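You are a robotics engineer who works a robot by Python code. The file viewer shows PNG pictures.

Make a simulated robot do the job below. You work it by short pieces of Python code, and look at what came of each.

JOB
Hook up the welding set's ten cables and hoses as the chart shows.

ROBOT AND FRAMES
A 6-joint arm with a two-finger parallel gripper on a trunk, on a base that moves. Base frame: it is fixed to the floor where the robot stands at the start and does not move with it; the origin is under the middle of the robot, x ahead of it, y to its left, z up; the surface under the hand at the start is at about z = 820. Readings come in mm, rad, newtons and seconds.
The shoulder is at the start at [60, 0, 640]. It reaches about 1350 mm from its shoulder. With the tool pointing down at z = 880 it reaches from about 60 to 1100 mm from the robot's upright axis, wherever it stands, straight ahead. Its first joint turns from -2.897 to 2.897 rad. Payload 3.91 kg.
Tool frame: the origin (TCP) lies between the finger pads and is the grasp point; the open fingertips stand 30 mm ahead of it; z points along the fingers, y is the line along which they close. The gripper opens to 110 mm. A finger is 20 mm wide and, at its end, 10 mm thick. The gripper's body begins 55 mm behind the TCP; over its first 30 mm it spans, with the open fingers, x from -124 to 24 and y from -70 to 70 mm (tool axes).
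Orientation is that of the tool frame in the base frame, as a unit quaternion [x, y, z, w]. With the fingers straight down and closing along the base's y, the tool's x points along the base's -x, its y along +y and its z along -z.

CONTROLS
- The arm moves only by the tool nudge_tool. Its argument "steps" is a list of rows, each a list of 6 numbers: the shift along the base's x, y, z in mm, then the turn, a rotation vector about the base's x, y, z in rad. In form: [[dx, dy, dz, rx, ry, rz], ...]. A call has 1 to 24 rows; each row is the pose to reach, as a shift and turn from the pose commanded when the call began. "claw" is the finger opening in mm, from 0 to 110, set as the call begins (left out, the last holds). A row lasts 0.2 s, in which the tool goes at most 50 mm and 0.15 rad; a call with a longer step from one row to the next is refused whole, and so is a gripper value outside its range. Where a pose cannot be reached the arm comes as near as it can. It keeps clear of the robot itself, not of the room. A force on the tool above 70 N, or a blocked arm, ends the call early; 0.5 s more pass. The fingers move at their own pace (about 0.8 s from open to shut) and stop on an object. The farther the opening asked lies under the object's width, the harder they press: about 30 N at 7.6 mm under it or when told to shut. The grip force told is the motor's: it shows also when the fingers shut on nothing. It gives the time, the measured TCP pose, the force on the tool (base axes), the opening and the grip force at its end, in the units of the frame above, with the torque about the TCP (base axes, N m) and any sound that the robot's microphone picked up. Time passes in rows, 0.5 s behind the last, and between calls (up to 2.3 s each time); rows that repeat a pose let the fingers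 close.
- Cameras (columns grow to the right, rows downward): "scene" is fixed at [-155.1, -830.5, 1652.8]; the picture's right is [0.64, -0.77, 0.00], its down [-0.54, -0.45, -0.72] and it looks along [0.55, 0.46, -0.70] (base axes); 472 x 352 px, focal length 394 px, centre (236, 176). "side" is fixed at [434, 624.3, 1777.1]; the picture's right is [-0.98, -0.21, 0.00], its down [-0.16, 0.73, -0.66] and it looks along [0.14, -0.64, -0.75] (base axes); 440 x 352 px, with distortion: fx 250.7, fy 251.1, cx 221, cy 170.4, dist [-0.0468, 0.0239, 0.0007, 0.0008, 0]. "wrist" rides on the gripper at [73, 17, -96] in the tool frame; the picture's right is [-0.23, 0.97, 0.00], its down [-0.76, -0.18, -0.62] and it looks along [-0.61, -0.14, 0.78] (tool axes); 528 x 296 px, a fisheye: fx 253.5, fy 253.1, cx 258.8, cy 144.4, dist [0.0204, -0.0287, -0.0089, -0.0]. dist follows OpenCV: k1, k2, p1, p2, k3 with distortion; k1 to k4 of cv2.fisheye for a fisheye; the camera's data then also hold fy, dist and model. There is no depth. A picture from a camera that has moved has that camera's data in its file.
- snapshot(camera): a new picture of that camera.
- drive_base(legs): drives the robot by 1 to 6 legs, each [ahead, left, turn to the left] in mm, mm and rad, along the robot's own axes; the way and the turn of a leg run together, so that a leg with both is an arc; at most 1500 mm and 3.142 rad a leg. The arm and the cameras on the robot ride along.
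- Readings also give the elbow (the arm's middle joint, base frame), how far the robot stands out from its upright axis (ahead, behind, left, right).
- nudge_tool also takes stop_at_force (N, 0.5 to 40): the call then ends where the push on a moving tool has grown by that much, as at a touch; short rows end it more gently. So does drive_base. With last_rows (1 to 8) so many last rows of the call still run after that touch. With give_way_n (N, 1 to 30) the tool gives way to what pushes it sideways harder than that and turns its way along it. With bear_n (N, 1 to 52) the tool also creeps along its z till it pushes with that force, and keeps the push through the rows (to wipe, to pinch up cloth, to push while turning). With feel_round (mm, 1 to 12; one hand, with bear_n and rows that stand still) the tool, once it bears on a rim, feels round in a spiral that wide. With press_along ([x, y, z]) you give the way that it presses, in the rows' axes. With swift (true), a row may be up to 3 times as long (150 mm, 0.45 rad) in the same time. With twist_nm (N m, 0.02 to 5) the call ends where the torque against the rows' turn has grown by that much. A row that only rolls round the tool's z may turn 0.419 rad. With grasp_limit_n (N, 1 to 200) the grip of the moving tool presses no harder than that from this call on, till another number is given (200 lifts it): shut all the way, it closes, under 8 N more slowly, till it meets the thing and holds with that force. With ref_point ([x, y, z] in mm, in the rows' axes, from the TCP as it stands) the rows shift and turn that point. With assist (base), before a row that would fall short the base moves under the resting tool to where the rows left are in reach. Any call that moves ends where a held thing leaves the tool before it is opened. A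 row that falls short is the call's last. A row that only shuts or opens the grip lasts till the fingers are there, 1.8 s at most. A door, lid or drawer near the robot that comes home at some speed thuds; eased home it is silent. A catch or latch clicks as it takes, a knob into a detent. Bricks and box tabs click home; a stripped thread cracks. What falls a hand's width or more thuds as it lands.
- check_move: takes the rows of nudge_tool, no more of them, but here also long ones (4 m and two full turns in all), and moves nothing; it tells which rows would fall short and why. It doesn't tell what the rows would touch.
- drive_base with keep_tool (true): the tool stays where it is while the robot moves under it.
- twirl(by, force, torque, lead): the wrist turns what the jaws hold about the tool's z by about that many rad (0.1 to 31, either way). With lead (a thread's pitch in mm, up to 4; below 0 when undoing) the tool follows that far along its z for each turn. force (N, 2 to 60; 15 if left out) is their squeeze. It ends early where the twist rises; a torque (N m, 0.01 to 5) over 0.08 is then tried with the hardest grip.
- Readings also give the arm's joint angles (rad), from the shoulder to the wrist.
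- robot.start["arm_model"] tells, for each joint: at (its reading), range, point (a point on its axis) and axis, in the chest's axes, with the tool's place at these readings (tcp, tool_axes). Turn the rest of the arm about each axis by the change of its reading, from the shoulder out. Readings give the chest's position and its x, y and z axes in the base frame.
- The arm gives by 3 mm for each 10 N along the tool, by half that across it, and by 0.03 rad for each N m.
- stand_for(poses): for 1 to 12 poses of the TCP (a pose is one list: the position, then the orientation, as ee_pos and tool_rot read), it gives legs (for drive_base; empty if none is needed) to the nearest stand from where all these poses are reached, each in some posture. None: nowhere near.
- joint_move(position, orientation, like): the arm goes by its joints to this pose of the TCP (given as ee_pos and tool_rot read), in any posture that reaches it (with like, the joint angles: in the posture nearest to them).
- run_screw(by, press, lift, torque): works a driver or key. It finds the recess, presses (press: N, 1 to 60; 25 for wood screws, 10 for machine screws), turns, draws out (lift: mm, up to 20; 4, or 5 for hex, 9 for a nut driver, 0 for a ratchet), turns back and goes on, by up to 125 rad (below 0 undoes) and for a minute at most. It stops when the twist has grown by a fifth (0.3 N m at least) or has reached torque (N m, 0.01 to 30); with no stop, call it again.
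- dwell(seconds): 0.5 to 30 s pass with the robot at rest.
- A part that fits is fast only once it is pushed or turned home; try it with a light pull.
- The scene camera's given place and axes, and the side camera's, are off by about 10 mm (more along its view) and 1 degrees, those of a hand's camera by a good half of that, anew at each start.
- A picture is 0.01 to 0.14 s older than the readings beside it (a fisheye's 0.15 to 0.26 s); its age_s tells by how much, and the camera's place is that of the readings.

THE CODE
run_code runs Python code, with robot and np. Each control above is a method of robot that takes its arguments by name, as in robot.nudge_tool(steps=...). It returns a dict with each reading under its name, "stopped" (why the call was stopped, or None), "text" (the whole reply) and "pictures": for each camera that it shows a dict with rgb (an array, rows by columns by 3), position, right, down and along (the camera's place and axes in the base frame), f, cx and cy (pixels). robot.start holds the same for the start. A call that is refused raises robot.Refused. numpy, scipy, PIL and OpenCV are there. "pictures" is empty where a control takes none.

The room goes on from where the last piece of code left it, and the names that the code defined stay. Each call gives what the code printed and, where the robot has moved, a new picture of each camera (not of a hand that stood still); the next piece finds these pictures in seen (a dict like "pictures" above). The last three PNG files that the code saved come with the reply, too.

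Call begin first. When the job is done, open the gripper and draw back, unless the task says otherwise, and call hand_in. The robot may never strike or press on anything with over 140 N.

Request:
begin()

```text
The code runs in /workdir/runs/start0.
clock: 0.0
ee_pos: [472.8, -359.5, 1302.3]
tool_rot: [0.001, 1.0, -0.002, 0.002]
wrist_force: [0.1, 0.3, -0.1]
moment: [0.01, 0.0, 0.01]
finger_gap: 109.9
gripper_force: 0.0
joint angles: [0.719, 0.038, 0.0, 1.084, 0.0, 2.011, -0.719]
elbow: [111.9, -46.5, 1230.6]
robot x, y, heading: [-0.4, -0.9, 0.0]
stands out: [598.0, 305.0, 305.0, 430.0]
chest position: [62.2, 0.1, 639.6]
chest axes: [[1.0, 0.0, -0.0025], [0.0, 1.0, 0.0013], [0.0025, -0.0013, 1.0]]
at 0 s; pictures: scene, wrist, side
```

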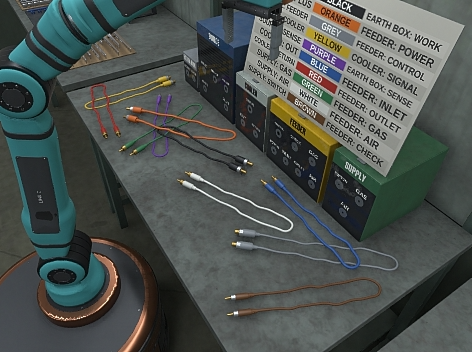

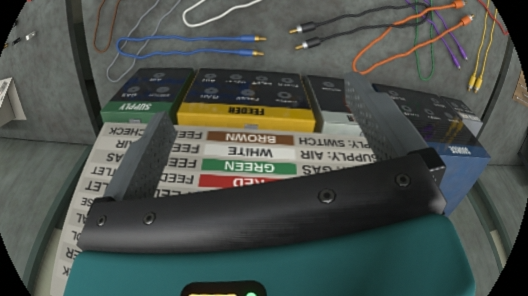

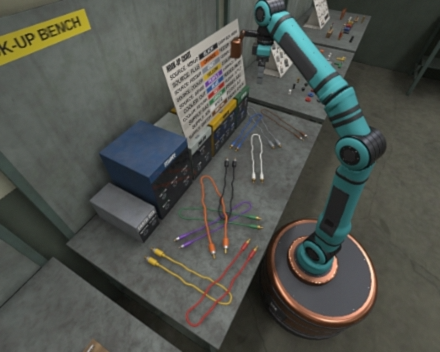

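```python
import pprint, cv2
from PIL import Image
s=robot.start
for k,v in s.items():
    if k!='pictures': print(k, v)
for n,p in s['pictures'].items():
    print(n,{k:(v if k!='rgb' else v.shape) for k,v in p.items()})
    Image.fromarray(p['rgb']).resize((p['rgb'].shape[1]*3,p['rgb'].shape[0]*3),Image.LANCZOS).save(n+'.png')
```

```text
stopped None
text clock: 0.0
ee_pos: [472.8, -359.5, 1302.3]
tool_rot: [0.001, 1.0, -0.002, 0.002]
wrist_force: [0.1, 0.3, -0.1]
moment: [0.01, 0.0, 0.01]
finger_gap: 109.9
gripper_force: 0.0
joint angles: [0.719, 0.038, 0.0, 1.084, 0.0, 2.011, -0.719]
elbow: [111.9, -46.5, 1230.6]
robot x, y, heading: [-0.4, -0.9, 0.0]
stands out: [598.0, 305.0, 305.0, 430.0]
chest position: [62.2, 0.1, 639.6]
chest axes: [[1.0, 0.0, -0.0025], [0.0, 1.0, 0.0013], [0.0025, -0.0013, 1.0]]
clock 0.0
ee_pos [472.8, -359.5, 1302.3]
tool_rot [0.001, 1.0, -0.002, 0.002]
wrist_force [0.1, 0.3, -0.1]
moment [0.01, 0.0, 0.01]
finger_gap 109.9
gripper_force 0.0
joint angles [0.719, 0.038, 0.0, 1.084, 0.0, 2.011, -0.719]
elbow [111.9, -46.5, 1230.6]
robot x, y, heading [-0.4, -0.9, 0.0]
stands out [598.0, 305.0, 305.0, 430.0]
chest position [62.2, 0.1, 639.6]
chest axes [[1.0, 0.0, -0.0025], [0.0, 1.0, 0.0013], [0.0025, -0.0013, 1.0]]
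arm_model {'at': [0.7196, 0.03892, 0.0, 1.08437, 0.0007, 2.00992, -0.71925], 'range': [[-2.86234, 2.86234], [-1.46608, 2.05949], [0.0, 0.0], [0.03491, 2.56563], [-2.86234, 2.86234], [-2.00713, 2.00713], [-3.00197, 3.00197]], 'point': [[-1.2, 0.7, -149.3], [-1.6, 0.9, 0.7], [3.2, -3.5, 178.4], [49.0, -44.0, 591.4], [152.4, -134.7, 709.2], [404.3, -355.6, 871.1], [405.0, -356.1, 801.1]], 'axis': [[0.0025, -0.0013, -1.0], [0.6591, 0.752, 0.0006], [0.0, 0.0, 0.0], [0.6591, 0.752, 0.0006], [0.6769, -0.5937, 0.4351], [0.6589, 0.7522, 0.0013], [0.0091, -0.0063, -0.9999]], 'slides': [False, False, False, False, False, False, False], 'tcp': [406.2, -356.9, 666.2], 'tool_axes': [[-1.0, 0.0001, -0.0091], [0.0002, 1.0, -0.0063], [0.0091, -0.0063, -0.9999]]}
scene {'position': array([-155.1, -830.5, 1652.8]), 'right': array([ 0.6394, -0.7688,  0.    ]), 'down': array([-0.5356, -0.4455, -0.7174]), 'along': array([ 0.5516,  0.4587, -0.6966]), 'f': 393.6, 'cx': 236.0, 'cy': 176.0, 'age_s': 0.095, 'rgb': (352, 472, 3)}
wrist {'position': array([ 399.1, -343. , 1397.2]), 'right': array([ 0.227 ,  0.9739, -0.0033]), 'down': array([ 0.7602, -0.1751,  0.6257]), 'along': array([ 0.6088, -0.1446, -0.7801]), 'f': 253.5, 'cx': 258.8, 'cy': 144.4, 'fy': 253.1, 'dist': array([ 0.0204, -0.0287, -0.0089, -0.    ]), 'model': 'fisheye', 'age_s': 0.157, 'rgb': (296, 528, 3)}
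side {'position': array([ 434. ,  624.3, 1777.1]), 'right': array([-0.9775, -0.2108,  0.    ]), 'down': array([-0.1584,  0.7347, -0.6596]), 'along': array([ 0.139 , -0.6448, -0.7516]), 'f': 250.7, 'cx': 221.0, 'cy': 170.4, 'fy': 251.1, 'dist': array([-0.0468,  0.0239,  0.0007,  0.0008,  0.    ]), 'model': 'radial', 'age_s': 0.068, 'rgb': (352, 440, 3)}
at 0 s; pictures: scene.png, wrist.png, side.png
```

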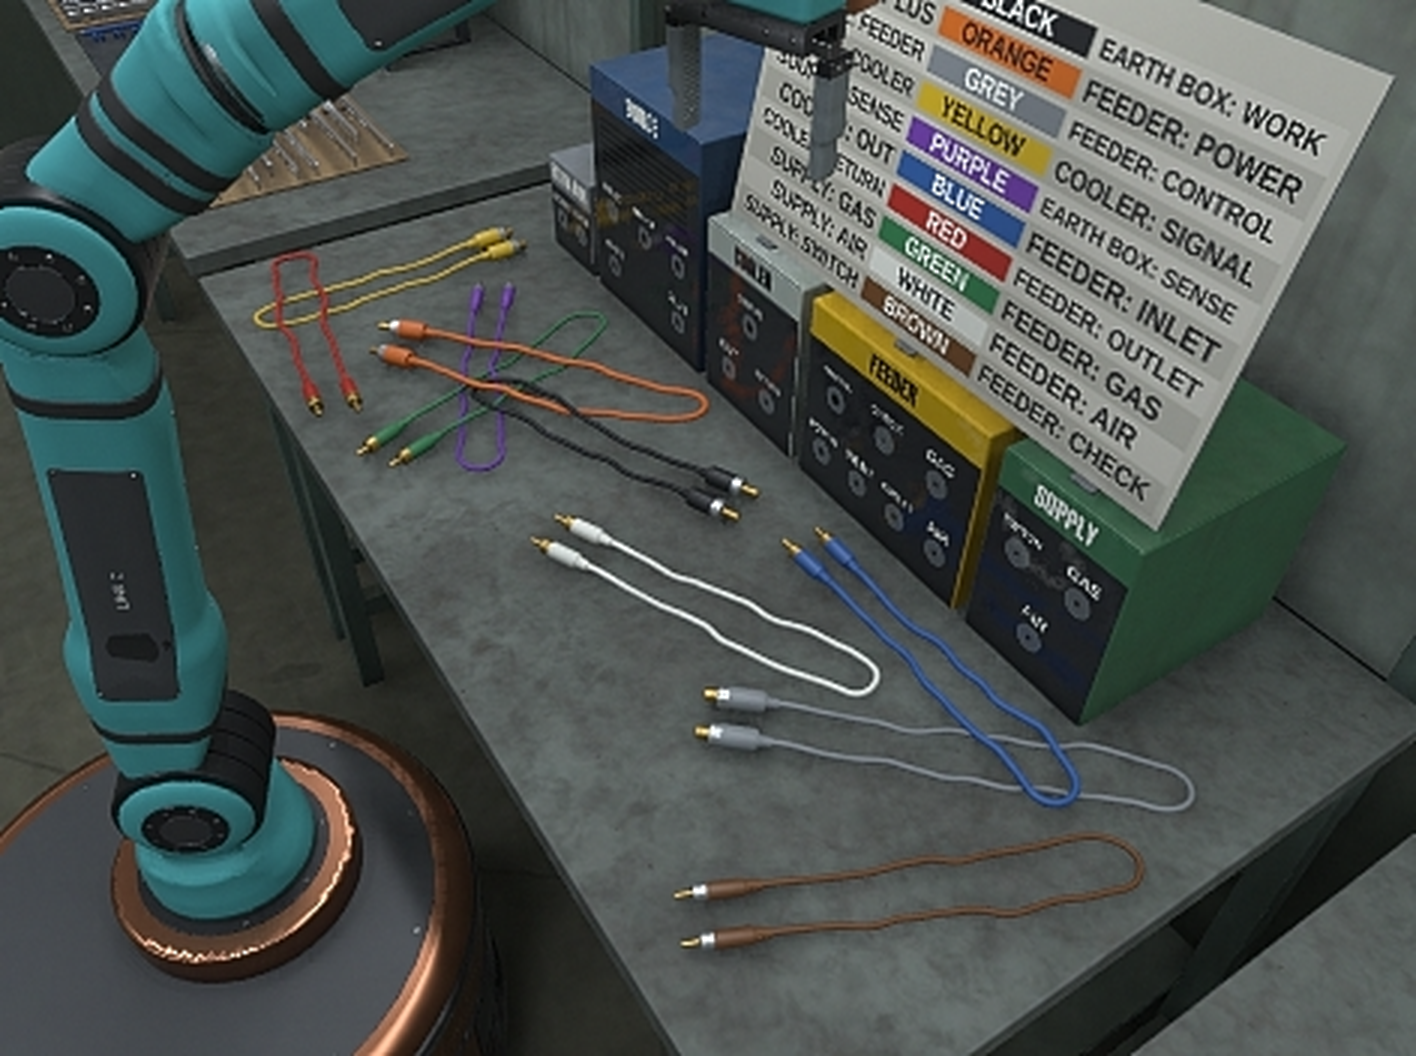

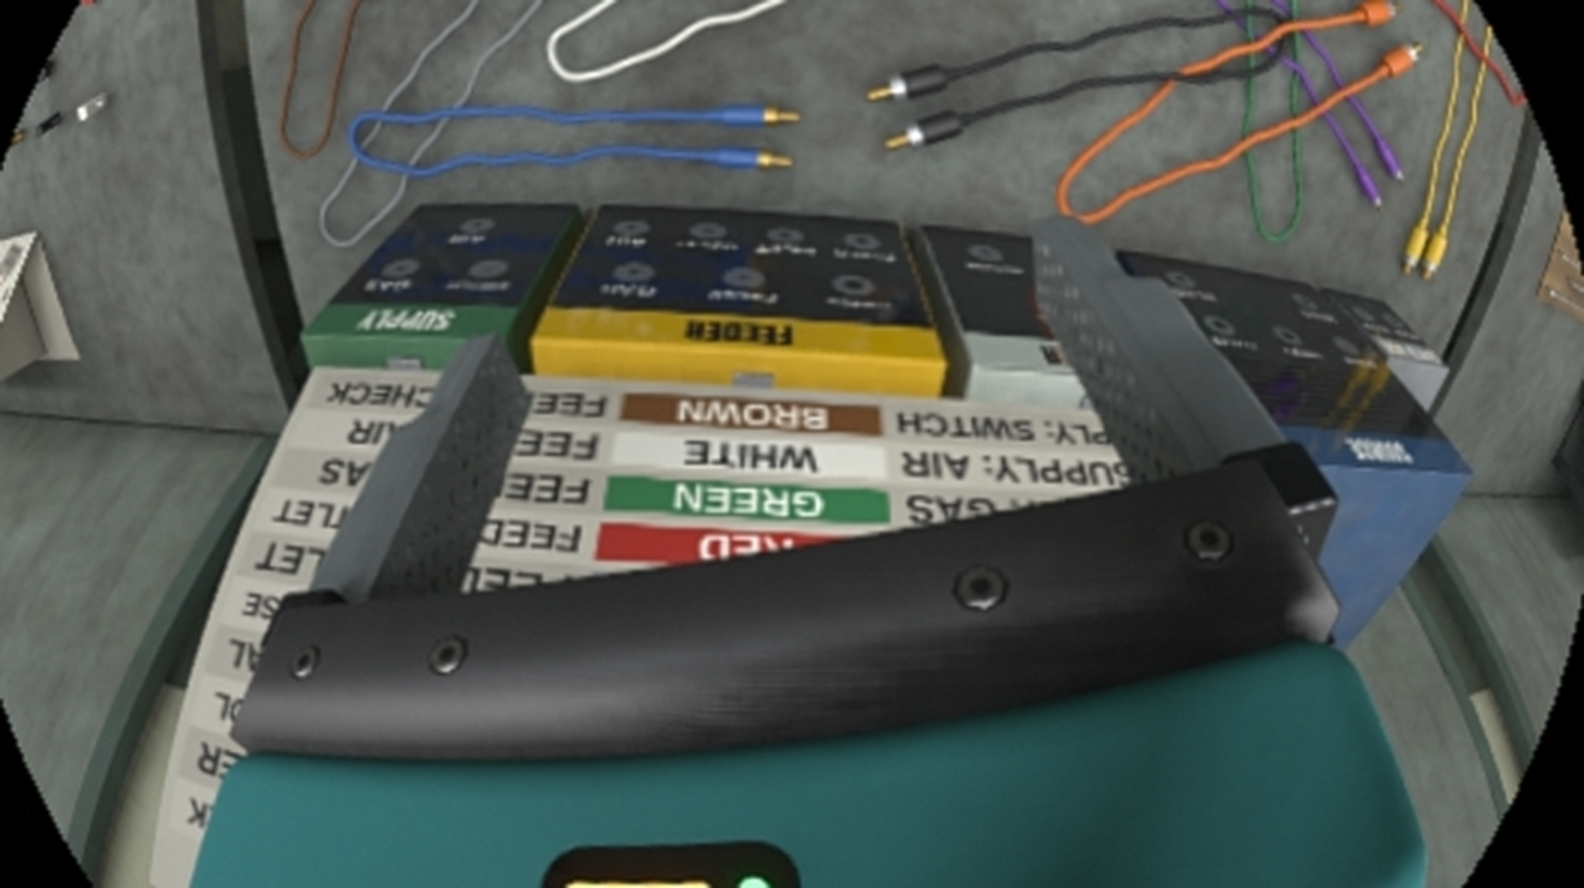

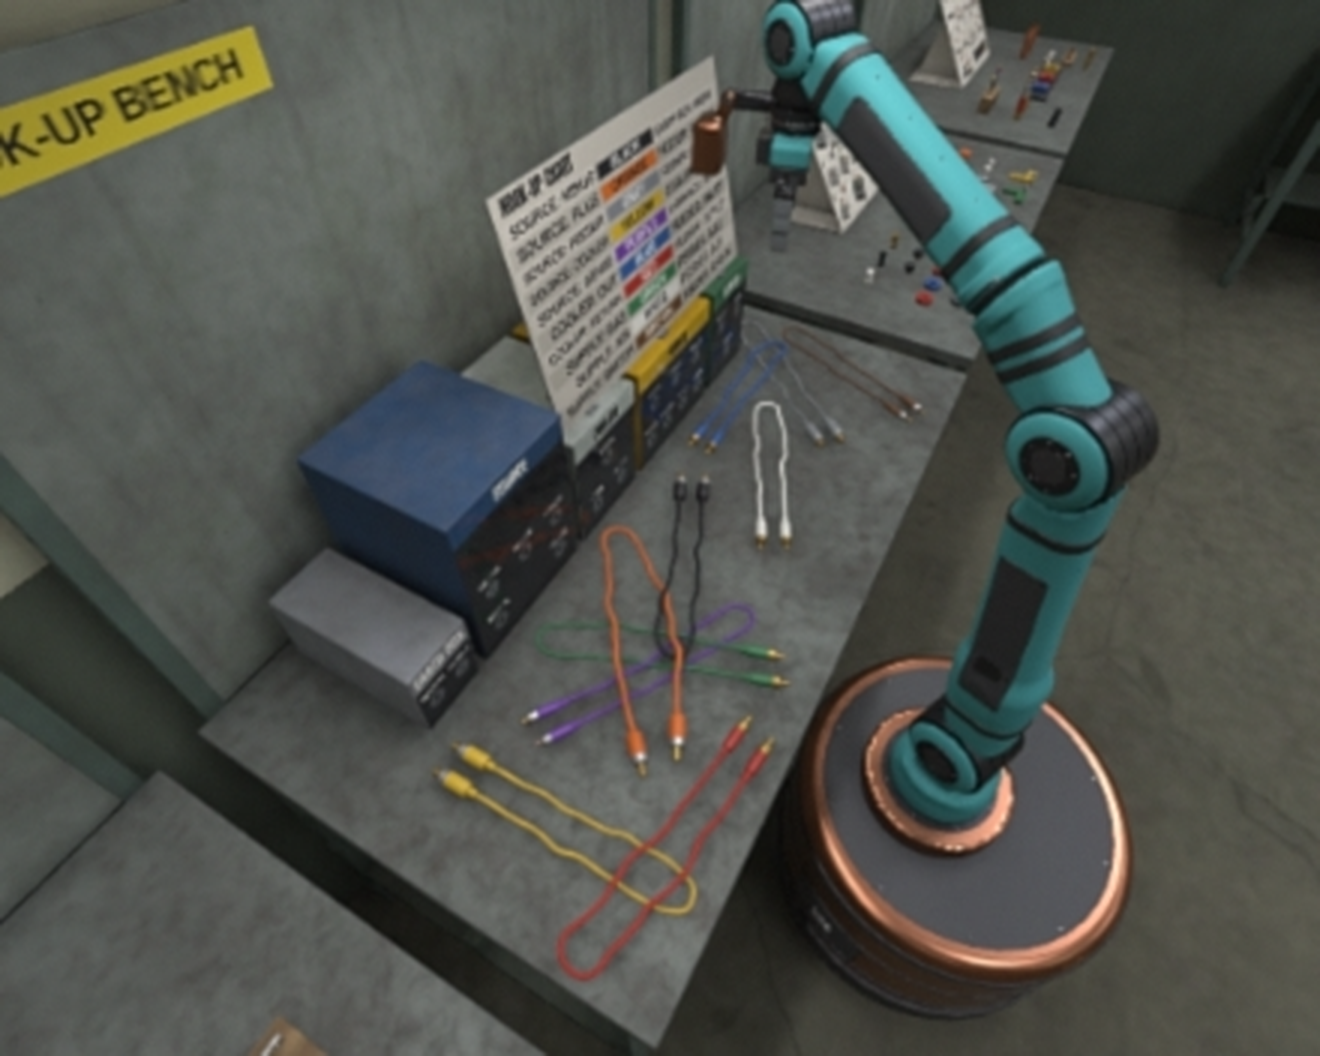

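```python
from scipy.spatial.transform import Rotation as Rot
from PIL import ImageDraw
np.set_printoptions(precision=3,suppress=True,linewidth=160)
def camR(p):
    R=np.array([p['right'],p['down'],p['along']],float)
    u,_,vt=np.linalg.svd(R); return u@vt
def proj(p,X):
    X=np.atleast_2d(np.array(X,float)); c=(X-p['position'])@camR(p).T
    fx=p['f']; fy=p.get('fy',fx); m=p.get('model')
    if m=='fisheye':
        r=np.hypot(c[:,0],c[:,1]); th=np.arctan2(r,c[:,2]); k=p['dist']
        td=th*(1+k[0]*th**2+k[1]*th**4+k[2]*th**6+k[3]*th**8)
        td=np.where(th>1.35,10,td)
        s=td/np.maximum(r,1e-9); x=c[:,0]*s; y=c[:,1]*s
    else:
        x=c[:,0]/c[:,2]; y=c[:,1]/c[:,2]
        if m=='radial':
            k1,k2,p1,p2,k3=p['dist']; r2=x*x+y*y; d=1+k1*r2+k2*r2*r2+k3*r2**3
            x,y=x*d+2*p1*x*y+p2*(r2+2*x*x), y*d+p1*(r2+2*y*y)+2*p2*x*y
    return np.stack([fx*x+p['cx'],fy*y+p['cy']],1)
def ray(p,uv):
    uv=np.atleast_2d(np.array(uv,float)); fx=p['f']; fy=p.get('fy',fx); m=p.get('model')
    x=(uv[:,0]-p['cx'])/fx; y=(uv[:,1]-p['cy'])/fy
    if m=='fisheye':
        td=np.hypot(x,y); th=td.copy(); k=p['dist']
        for _ in range(30):
            th=td/(1+k[0]*th**2+k[1]*th**4+k[2]*th**6+k[3]*th**8)
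        s=np.sin(th)/np.maximum(td,1e-9); c=np.stack([x*s,y*s,np.cos(th)],1)
    else:
        if m=='radial':
            K=np.array([[fx,0,p['cx']],[0,fy,p['cy']],[0,0,1]])
            q=cv2.undistortPoints(uv.reshape(-1,1,2),K,np.array(p['dist'])).reshape(-1,2); x,y=q[:,0],q[:,1]
        c=np.stack([x,y,np.ones_like(x)],1); c/=np.linalg.norm(c,axis=1)[:,None]
    return c@camR(p)
def hit(p,uv,val=820,ax=2):
    d=ray(p,uv); t=(val-p['position'][ax])/d[:,ax]; return p['position']+d*t[:,None]
def plane_img(p,o,ex,ey,w,h,res):
    u,v=np.meshgrid(np.arange(w),np.arange(h))
    X=np.array(o,float)+res*(u.reshape(-1,1)*np.array(ex,float)+v.reshape(-1,1)*np.array(ey,float))
    q=proj(p,X).astype(np.float32)
    return cv2.remap(p['rgb'],q[:,0].reshape(h,w),q[:,1].reshape(h,w),cv2.INTER_CUBIC)
def topmap(p,x0=150,x1=950,y0=-850,y1=600,res=1.0,z=825,grid=100):
    w=int((y1-y0)/res);h=int((x1-x0)/res)
    im=Image.fromarray(plane_img(p,[x1,y1,z],[0,-1,0],[-1,0,0],w,h,res)); d=ImageDraw.Draw(im,'RGBA')
    if grid:
        for x in range(int(np.ceil(x0/grid))*grid,int(x1),grid):
            d.line([(0,(x1-x)/res),(w,(x1-x)/res)],fill=(255,255,0,60)); d.text((2,(x1-x)/res),str(x),fill=(255,255,0,255))
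        for y in range(int(np.ceil(y0/grid))*grid,int(y1),grid):
            d.line([((y1-y)/res,0),((y1-y)/res,h)],fill=(255,255,0,60)); d.text(((y1-y)/res+2,2),str(y),fill=(255,255,0,255))
    return im
P0=s['pictures']
topmap(P0['scene']).save('t1.png'); topmap(P0['side']).save('t2.png'); topmap(P0['wrist']).save('t3.png')
```

```text
at 0 s; pictures: t1.png, t2.png, t3.png
```

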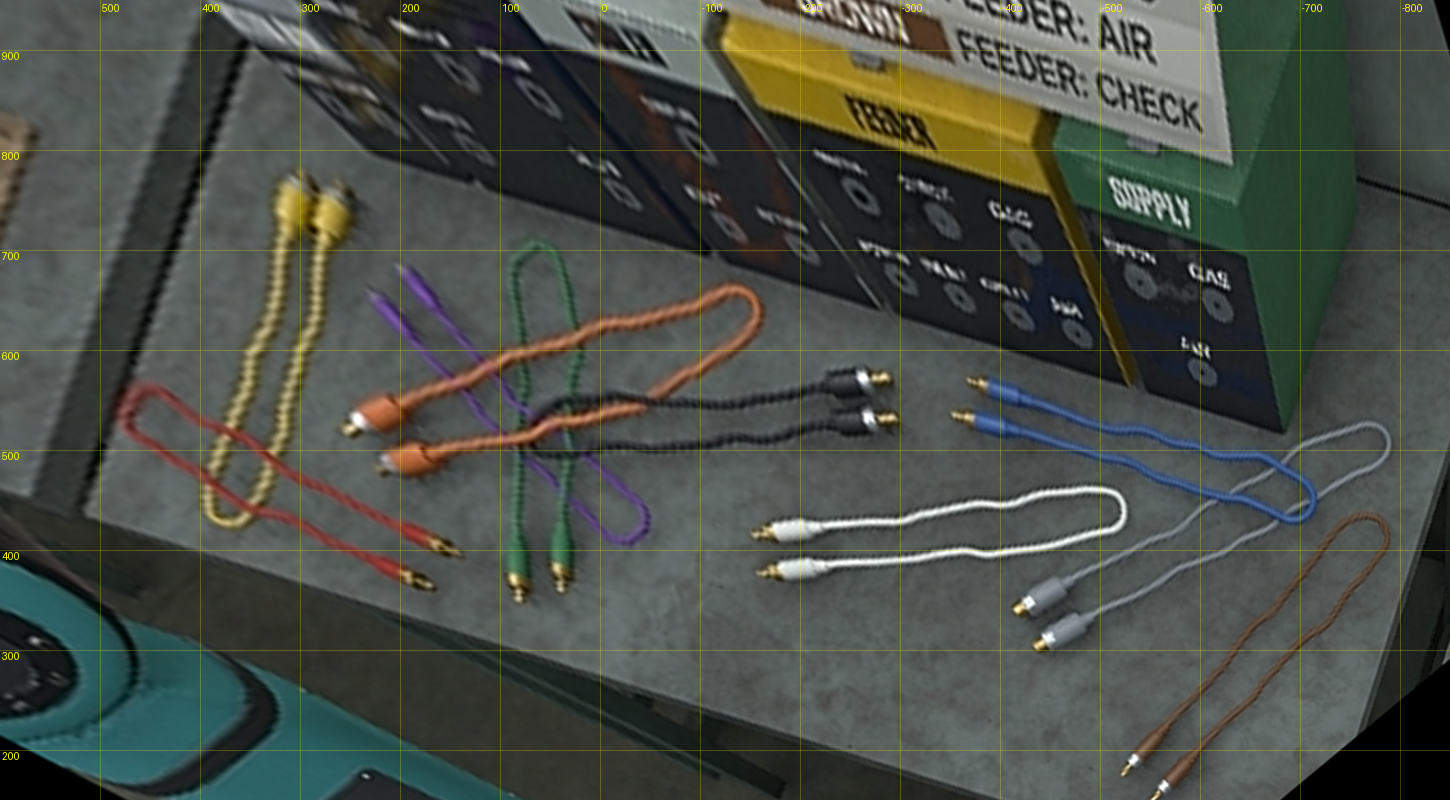

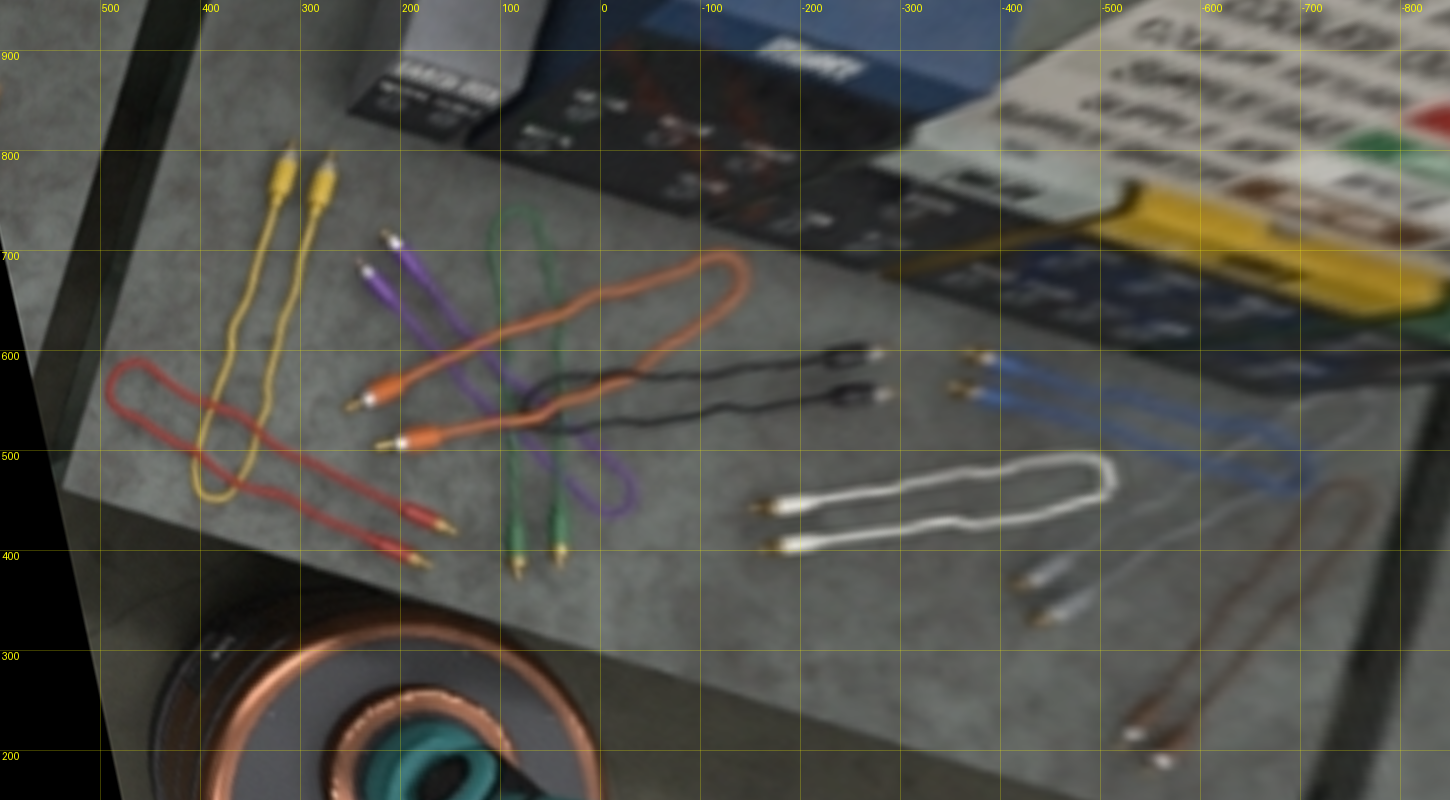

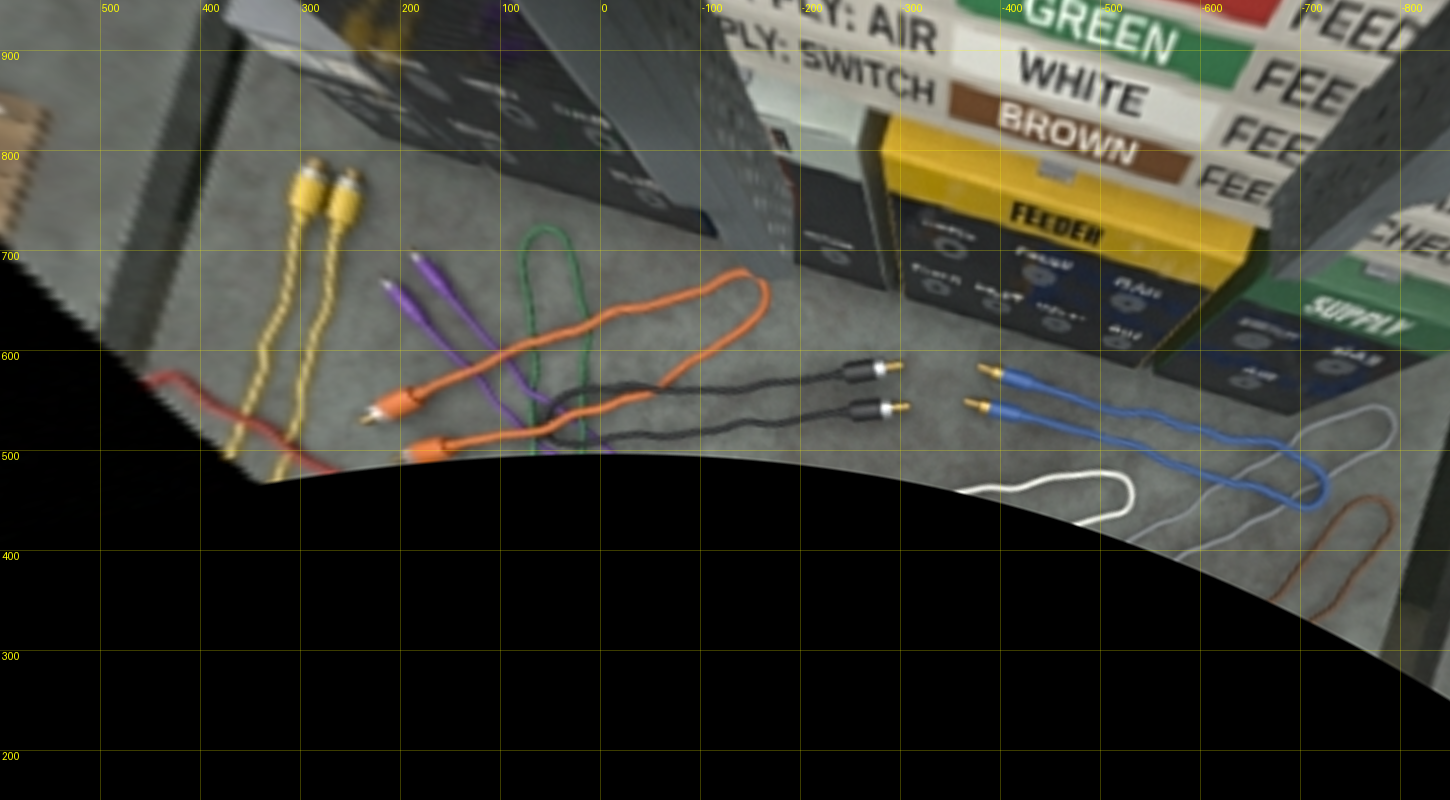

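```python
last=dict(s)
LOG=[]
def upd(r):
    global last
    if 'ee_pos' in r: last=r
    return r
def pose(r=None):
    r=r or last
    return np.array(r['ee_pos'],float), Rot.from_quat(r['tool_rot']).as_matrix()
def brief(r):
    print('t',r.get('clock'),'pos',r.get('ee_pos'),'F',r.get('wrist_force'),'M',r.get('moment'),'gap',r.get('finger_gap'),r.get('gripper_force'),'stop',r.get('stopped'),'q',r.get('joint angles'))
    known=('clock','ee_pos','tool_rot','wrist_force','moment','finger_gap','gripper_force','joint angles','elbow','robot x','stands out','chest')
    for l in r['text'].split('\n'):
        if not l.startswith(known): print('   >>',l)
def rows_to(p0,R0,p1,R1,v=45,w=0.13):
    dp=np.array(p1,float)-p0; rv=Rot.from_matrix(R1@R0.T).as_rotvec()
    n=int(max(1,np.ceil(np.linalg.norm(dp)/v),np.ceil(np.linalg.norm(rv)/w)))
    return [list(dp*i/n)+list(rv*i/n) for i in range(1,n+1)]
def Rz(a): return Rot.from_rotvec([0,0,a]).as_matrix()
def Ry(a): return Rot.from_rotvec([0,a,0]).as_matrix()
def Rx(a): return Rot.from_rotvec([a,0,0]).as_matrix()
R_down=np.diag([-1.,1,-1])
def big(p,name,k=3,crop=None):
    im=Image.fromarray(p['rgb'])
    if crop: im=im.crop(crop)
    im.resize((int(im.width*k),int(im.height*k)),Image.LANCZOS).save(name)
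p0,R0=pose()
rows=rows_to(p0,R0,[200,-480,1200],Rz(0.4)@R_down)
print(robot.check_move(steps=rows)['text'])
r=upd(robot.nudge_tool(steps=rows+[rows[-1]])); brief(r); print(r.keys(), r['pictures'].keys())
for n in r['pictures']: big(r['pictures'][n],n+'.png')
```

```text
every row is in reach
t 3.1 pos [198.5, -480.5, 1199.1] F [0.0, 0.1, -0.7] M [0.02, 0.01, -0.03] gap 109.9 0.1 stop None q [1.292, -0.117, 0.0, 1.454, 0.002, 1.806, -1.693]
   >> joints allow a turn about the tool's z of: [4.363, -1.047]
dict_keys(['stopped', 'text', 'clock', 'ee_pos', 'tool_rot', 'wrist_force', 'moment', 'finger_gap', 'gripper_force', 'joint angles', 'elbow', "joints allow a turn about the tool's z of", 'robot x, y, heading', 'stands out', 'chest position', 'chest axes', 'pictures']) dict_keys([])
at 3 s; pictures: scene, wrist, side
```

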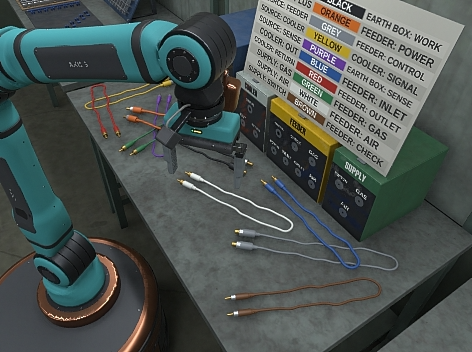

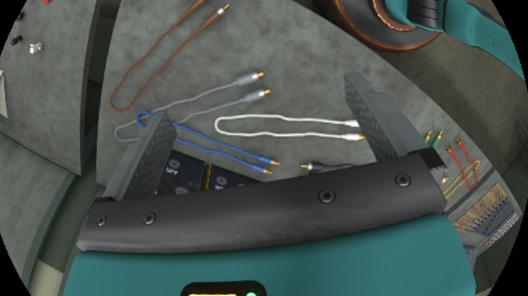

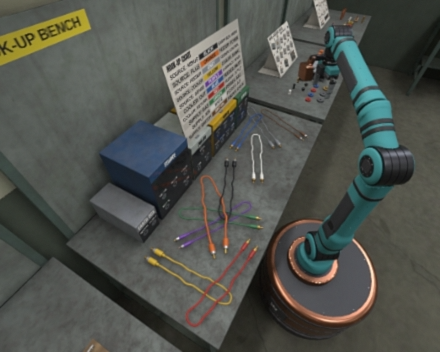

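```python
big(seen['scene'],'a.png',4,(140,0,460,200))
def go(p1,R1,claw=None,v=45,w=0.13,hold=1,check=True,quiet=False,**kw):
    p0,R0=pose()
    rows=rows_to(p0,R0,p1,R1,v,w)
    if len(rows)+hold>24:
        k=24-hold
        rr=rows[k-1]
        go(p0+np.array(rr[:3]),Rot.from_rotvec(rr[3:]).as_matrix()@R0,claw,v,w*1.01,0,check,True,**kw)
        if last['stopped']: return last
        return go(p1,R1,claw,v,w,hold,check,quiet,**kw)
    if check:
        t=robot.check_move(steps=rows)['text']
        if not t.startswith('every row'): raise Exception(t)
    if claw is not None: kw['claw']=claw
    r=upd(robot.nudge_tool(steps=rows+[rows[-1]]*hold,**kw))
    if not quiet or r['stopped']: brief(r)
    return r
def snap(c='wrist'):
    return robot.snapshot(camera=c)['pictures'][c]
def brief(r):
    print('t',r.get('clock'),'pos',r.get('ee_pos'),'F',r.get('wrist_force'),'M',r.get('moment'),'gap',r.get('finger_gap'),r.get('gripper_force'),'stop',r.get('stopped'),'q',np.round(r.get('joint angles'),2))
    known=('clock','ee_pos','tool_rot','wrist_force','moment','finger_gap','gripper_force','joint angles','elbow','robot x','stands out','chest','joints allow')
    for l in r['text'].split('\n'):
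        if not l.startswith(known): print('   >>',l)
go([200,-530,1180],Rz(-0.85)@Rx(0.6)@R_down)
p=snap('scene'); 
def draw_tool(p,name,k=4,pad=110):
    t,R=pose()
    c=proj(p,t+R@np.array([-20,0,-70]))[0]
    x0,y0=int(c[0]-pad),int(c[1]-pad)
    im=Image.fromarray(p['rgb']).crop((x0,y0,x0+2*pad,y0+2*pad)).resize((2*pad*k,2*pad*k),Image.LANCZOS); d=ImageDraw.Draw(im)
    for q in [(0,0,0),(0,55,30),(0,-55,30),(73,17,-96),(-124,0,-55),(-124,0,-85),(24,0,-55),(0,0,-200)]:
        u=(proj(p,t+R@np.array(q))[0]-[x0,y0]+.5)*k
        d.ellipse([u[0]-3,u[1]-3,u[0]+3,u[1]+3],outline='red'); d.text((u[0]+4,u[1]),str(q),fill='yellow')
    im.save(name)
draw_tool(p,'b.png')
```

```text
Traceback (most recent call last):
  File "code4", line 26, in <module>
    go([200,-530,1180],Rz(-0.85)@Rx(0.6)@R_down)
    ~~^^^^^^^^^^^^^^^^^^^^^^^^^^^^^^^^^^^^^^^^^^
  File "code4", line 14, in go
    if not t.startswith('every row'): raise Exception(t)
                                      ^^^^^^^^^^^^^^^^^^
Exception: would fall short: row 8, 9, 10, 11 (row 8: joint 5 at its end (1 is at the shoulder); short by 4.0 mm and 0.122 rad; no clear posture reaches the last pose from here; it does with the base -71.0 mm ahead and 71.0 to the left; it does with the tool turned by [-0.175, 0.192, 0.0] rad about the base axes; with assist the robot looks for a place from which the rows are in reach)
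at 3 s; pictures: scene, wrist, side, a.png
```

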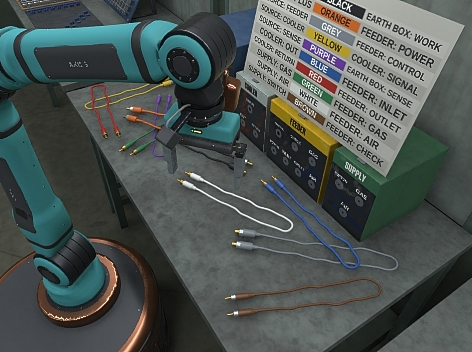

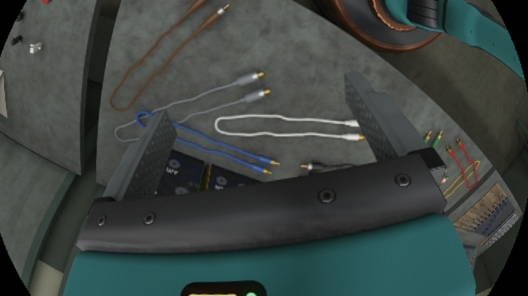

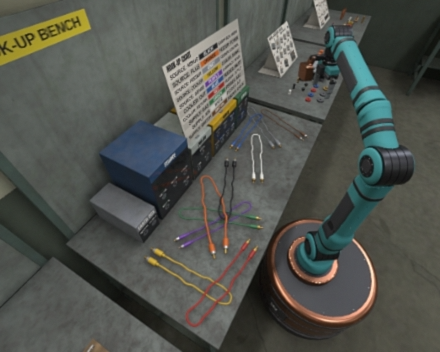

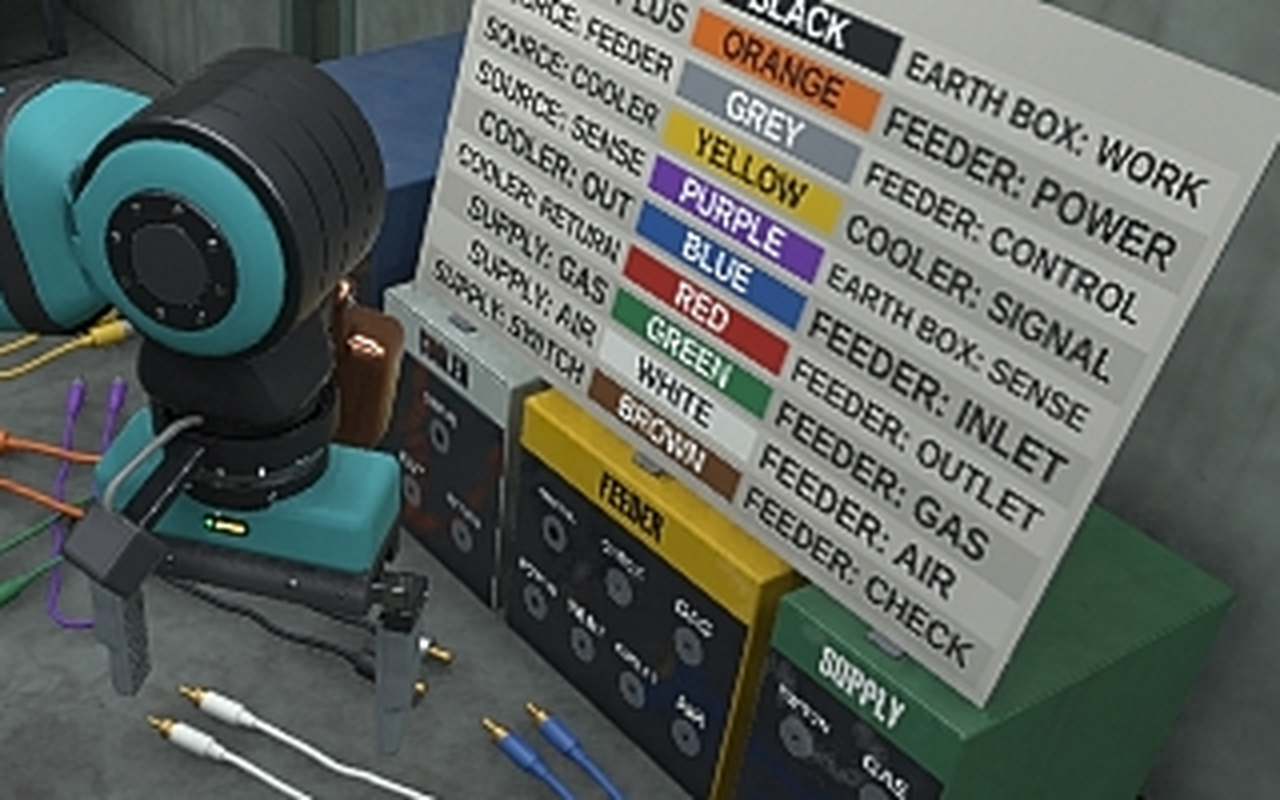

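```python
def draw_tool(p,name,k=4,pad=110):
    t,R=pose()
    c=proj(p,t+R@np.array([-20,0,-70]))[0]
    x0,y0=int(c[0]-pad),int(c[1]-pad)
    im=Image.fromarray(p['rgb']).crop((x0,y0,x0+2*pad,y0+2*pad)).resize((2*pad*k,2*pad*k),Image.LANCZOS); d=ImageDraw.Draw(im)
    for q in [(0,0,0),(0,55,30),(0,-55,30),(73,17,-96),(-124,0,-55),(-124,0,-85),(24,0,-55),(0,0,-200)]:
        u=(proj(p,t+R@np.array(q))[0]-[x0,y0]+.5)*k
        d.ellipse([u[0]-3,u[1]-3,u[0]+3,u[1]+3],outline='red'); d.text((u[0]+4,u[1]),str(q),fill='yellow')
    im.save(name)
go([180,-560,1230],Rz(-0.85)@Rx(-0.75)@R_down)
p=snap('scene'); draw_tool(p,'b.png',4,130)
```

```text
t 6.1 pos [179.8, -558.7, 1232.5] F [-0.1, -0.3, 0.0] M [0.0, -0.03, 0.03] gap 109.9 0.2 stop None q [ 1.12 -0.1   0.    1.48 -0.72  1.52 -0.33]
at 6 s; pictures: scene, wrist, side, b.png
```

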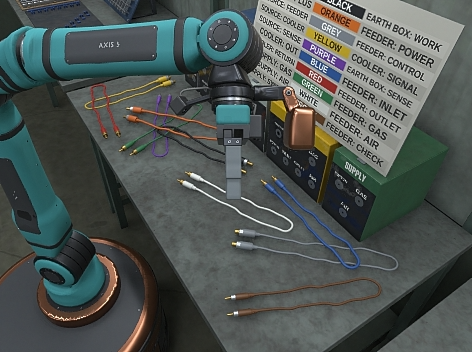

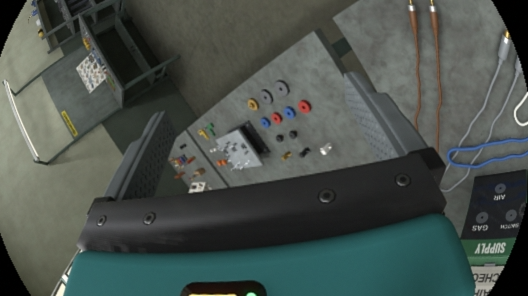

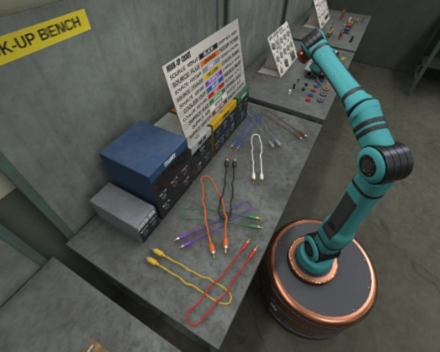

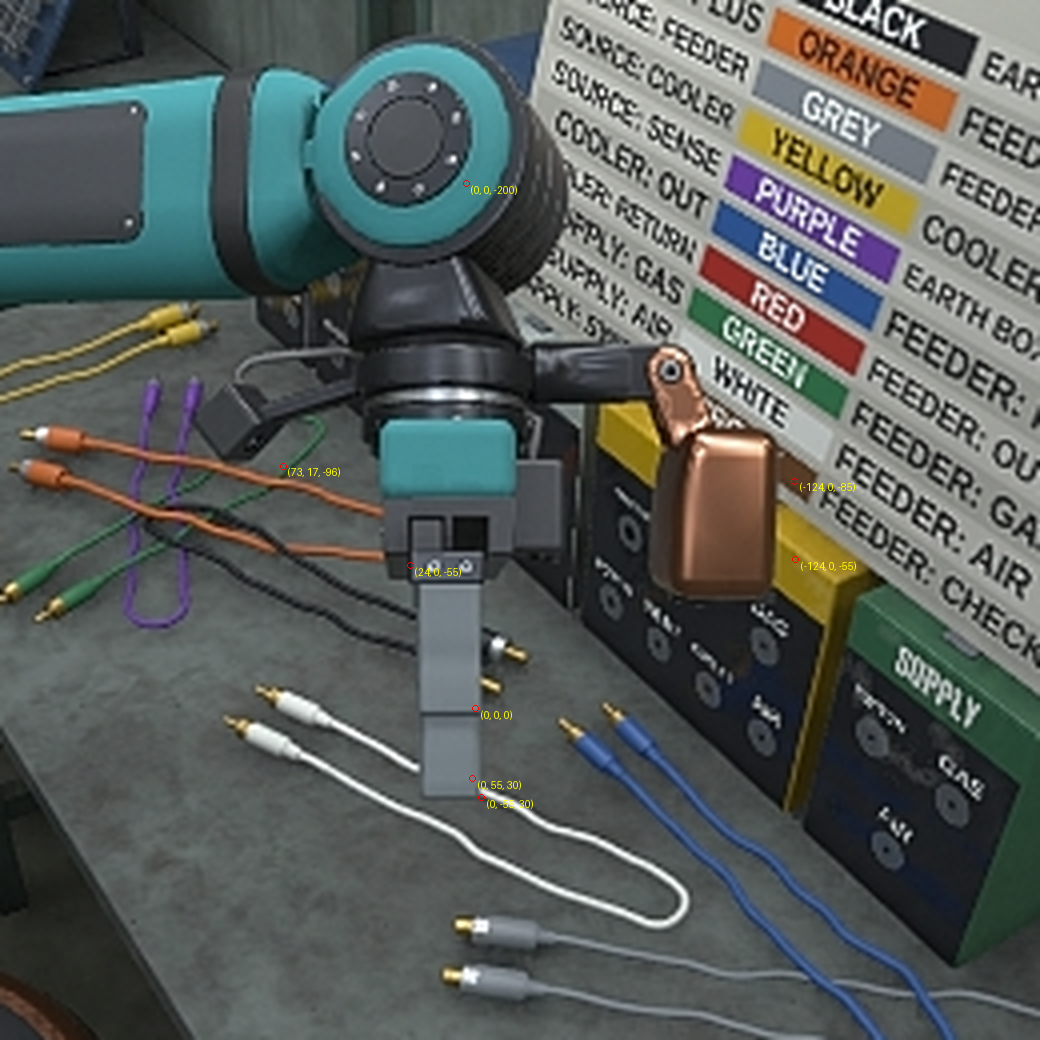

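```python
PHI=np.radians(-17.3)
def W(u,v,z): return Rz(PHI)@np.array([u,v,z],float)
def TT(X): return np.array(X,float)@Rz(PHI)
def RB(yaw,tilt,roll=0):
    # yaw: heading of plug axis relative to table-forward; tilt from vertical, toward the heading; camera behind
    return Rz(PHI+yaw)@Rx(roll)@Ry(-tilt)@R_down
D=np.radians
PICS=[]
def shot(tag=''):
    r=robot.dwell(seconds=0.5); upd(r)
    p=snap('wrist'); p['tag']=tag; p['tp'],p['tR']=pose(); PICS.append(p); return p
go(W(480,-380,1100),RB(0,D(30)))
go(W(520,-470,980),RB(0,D(45)))
p=shot('supply'); big(p,'a.png')
go(W(520,-250,980),RB(0,D(45)))
p=shot('feeder'); big(p,'b.png')
go(W(520,0,980),RB(0,D(45)))
p=shot('cooler'); big(p,'c.png')
```

```text
t 8.4 pos [345.9, -506.2, 1097.7] F [-0.5, 0.5, -0.8] M [0.01, 0.0, 0.01] gap 109.9 0.0 stop None q [ 1.2  -0.14  0.    1.72  0.43  1.25 -0.97]
t 9.8 pos [354.2, -602.1, 980.2] F [-0.5, 0.1, 0.8] M [0.0, -0.01, 0.02] gap 109.9 0.0 stop None q [ 1.3  -0.01  0.    1.86  0.81  0.97 -1.36]
t 12.5 pos [424.7, -394.2, 980.4] F [0.3, 0.5, -0.4] M [0.02, -0.02, -0.01] gap 109.9 0.0 stop None q [ 1.   -0.29  0.    2.12  0.7   0.79 -1.08]
t 14.7 pos [498.1, -154.6, 983.1] F [0.2, 0.7, 0.2] M [-0.01, -0.02, -0.02] gap 109.9 0.0 stop None q [ 0.36 -0.47  0.    2.24  0.07  0.59 -0.1 ]
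at 15 s; pictures: scene, wrist, side, a.png, b.png, c.png
```

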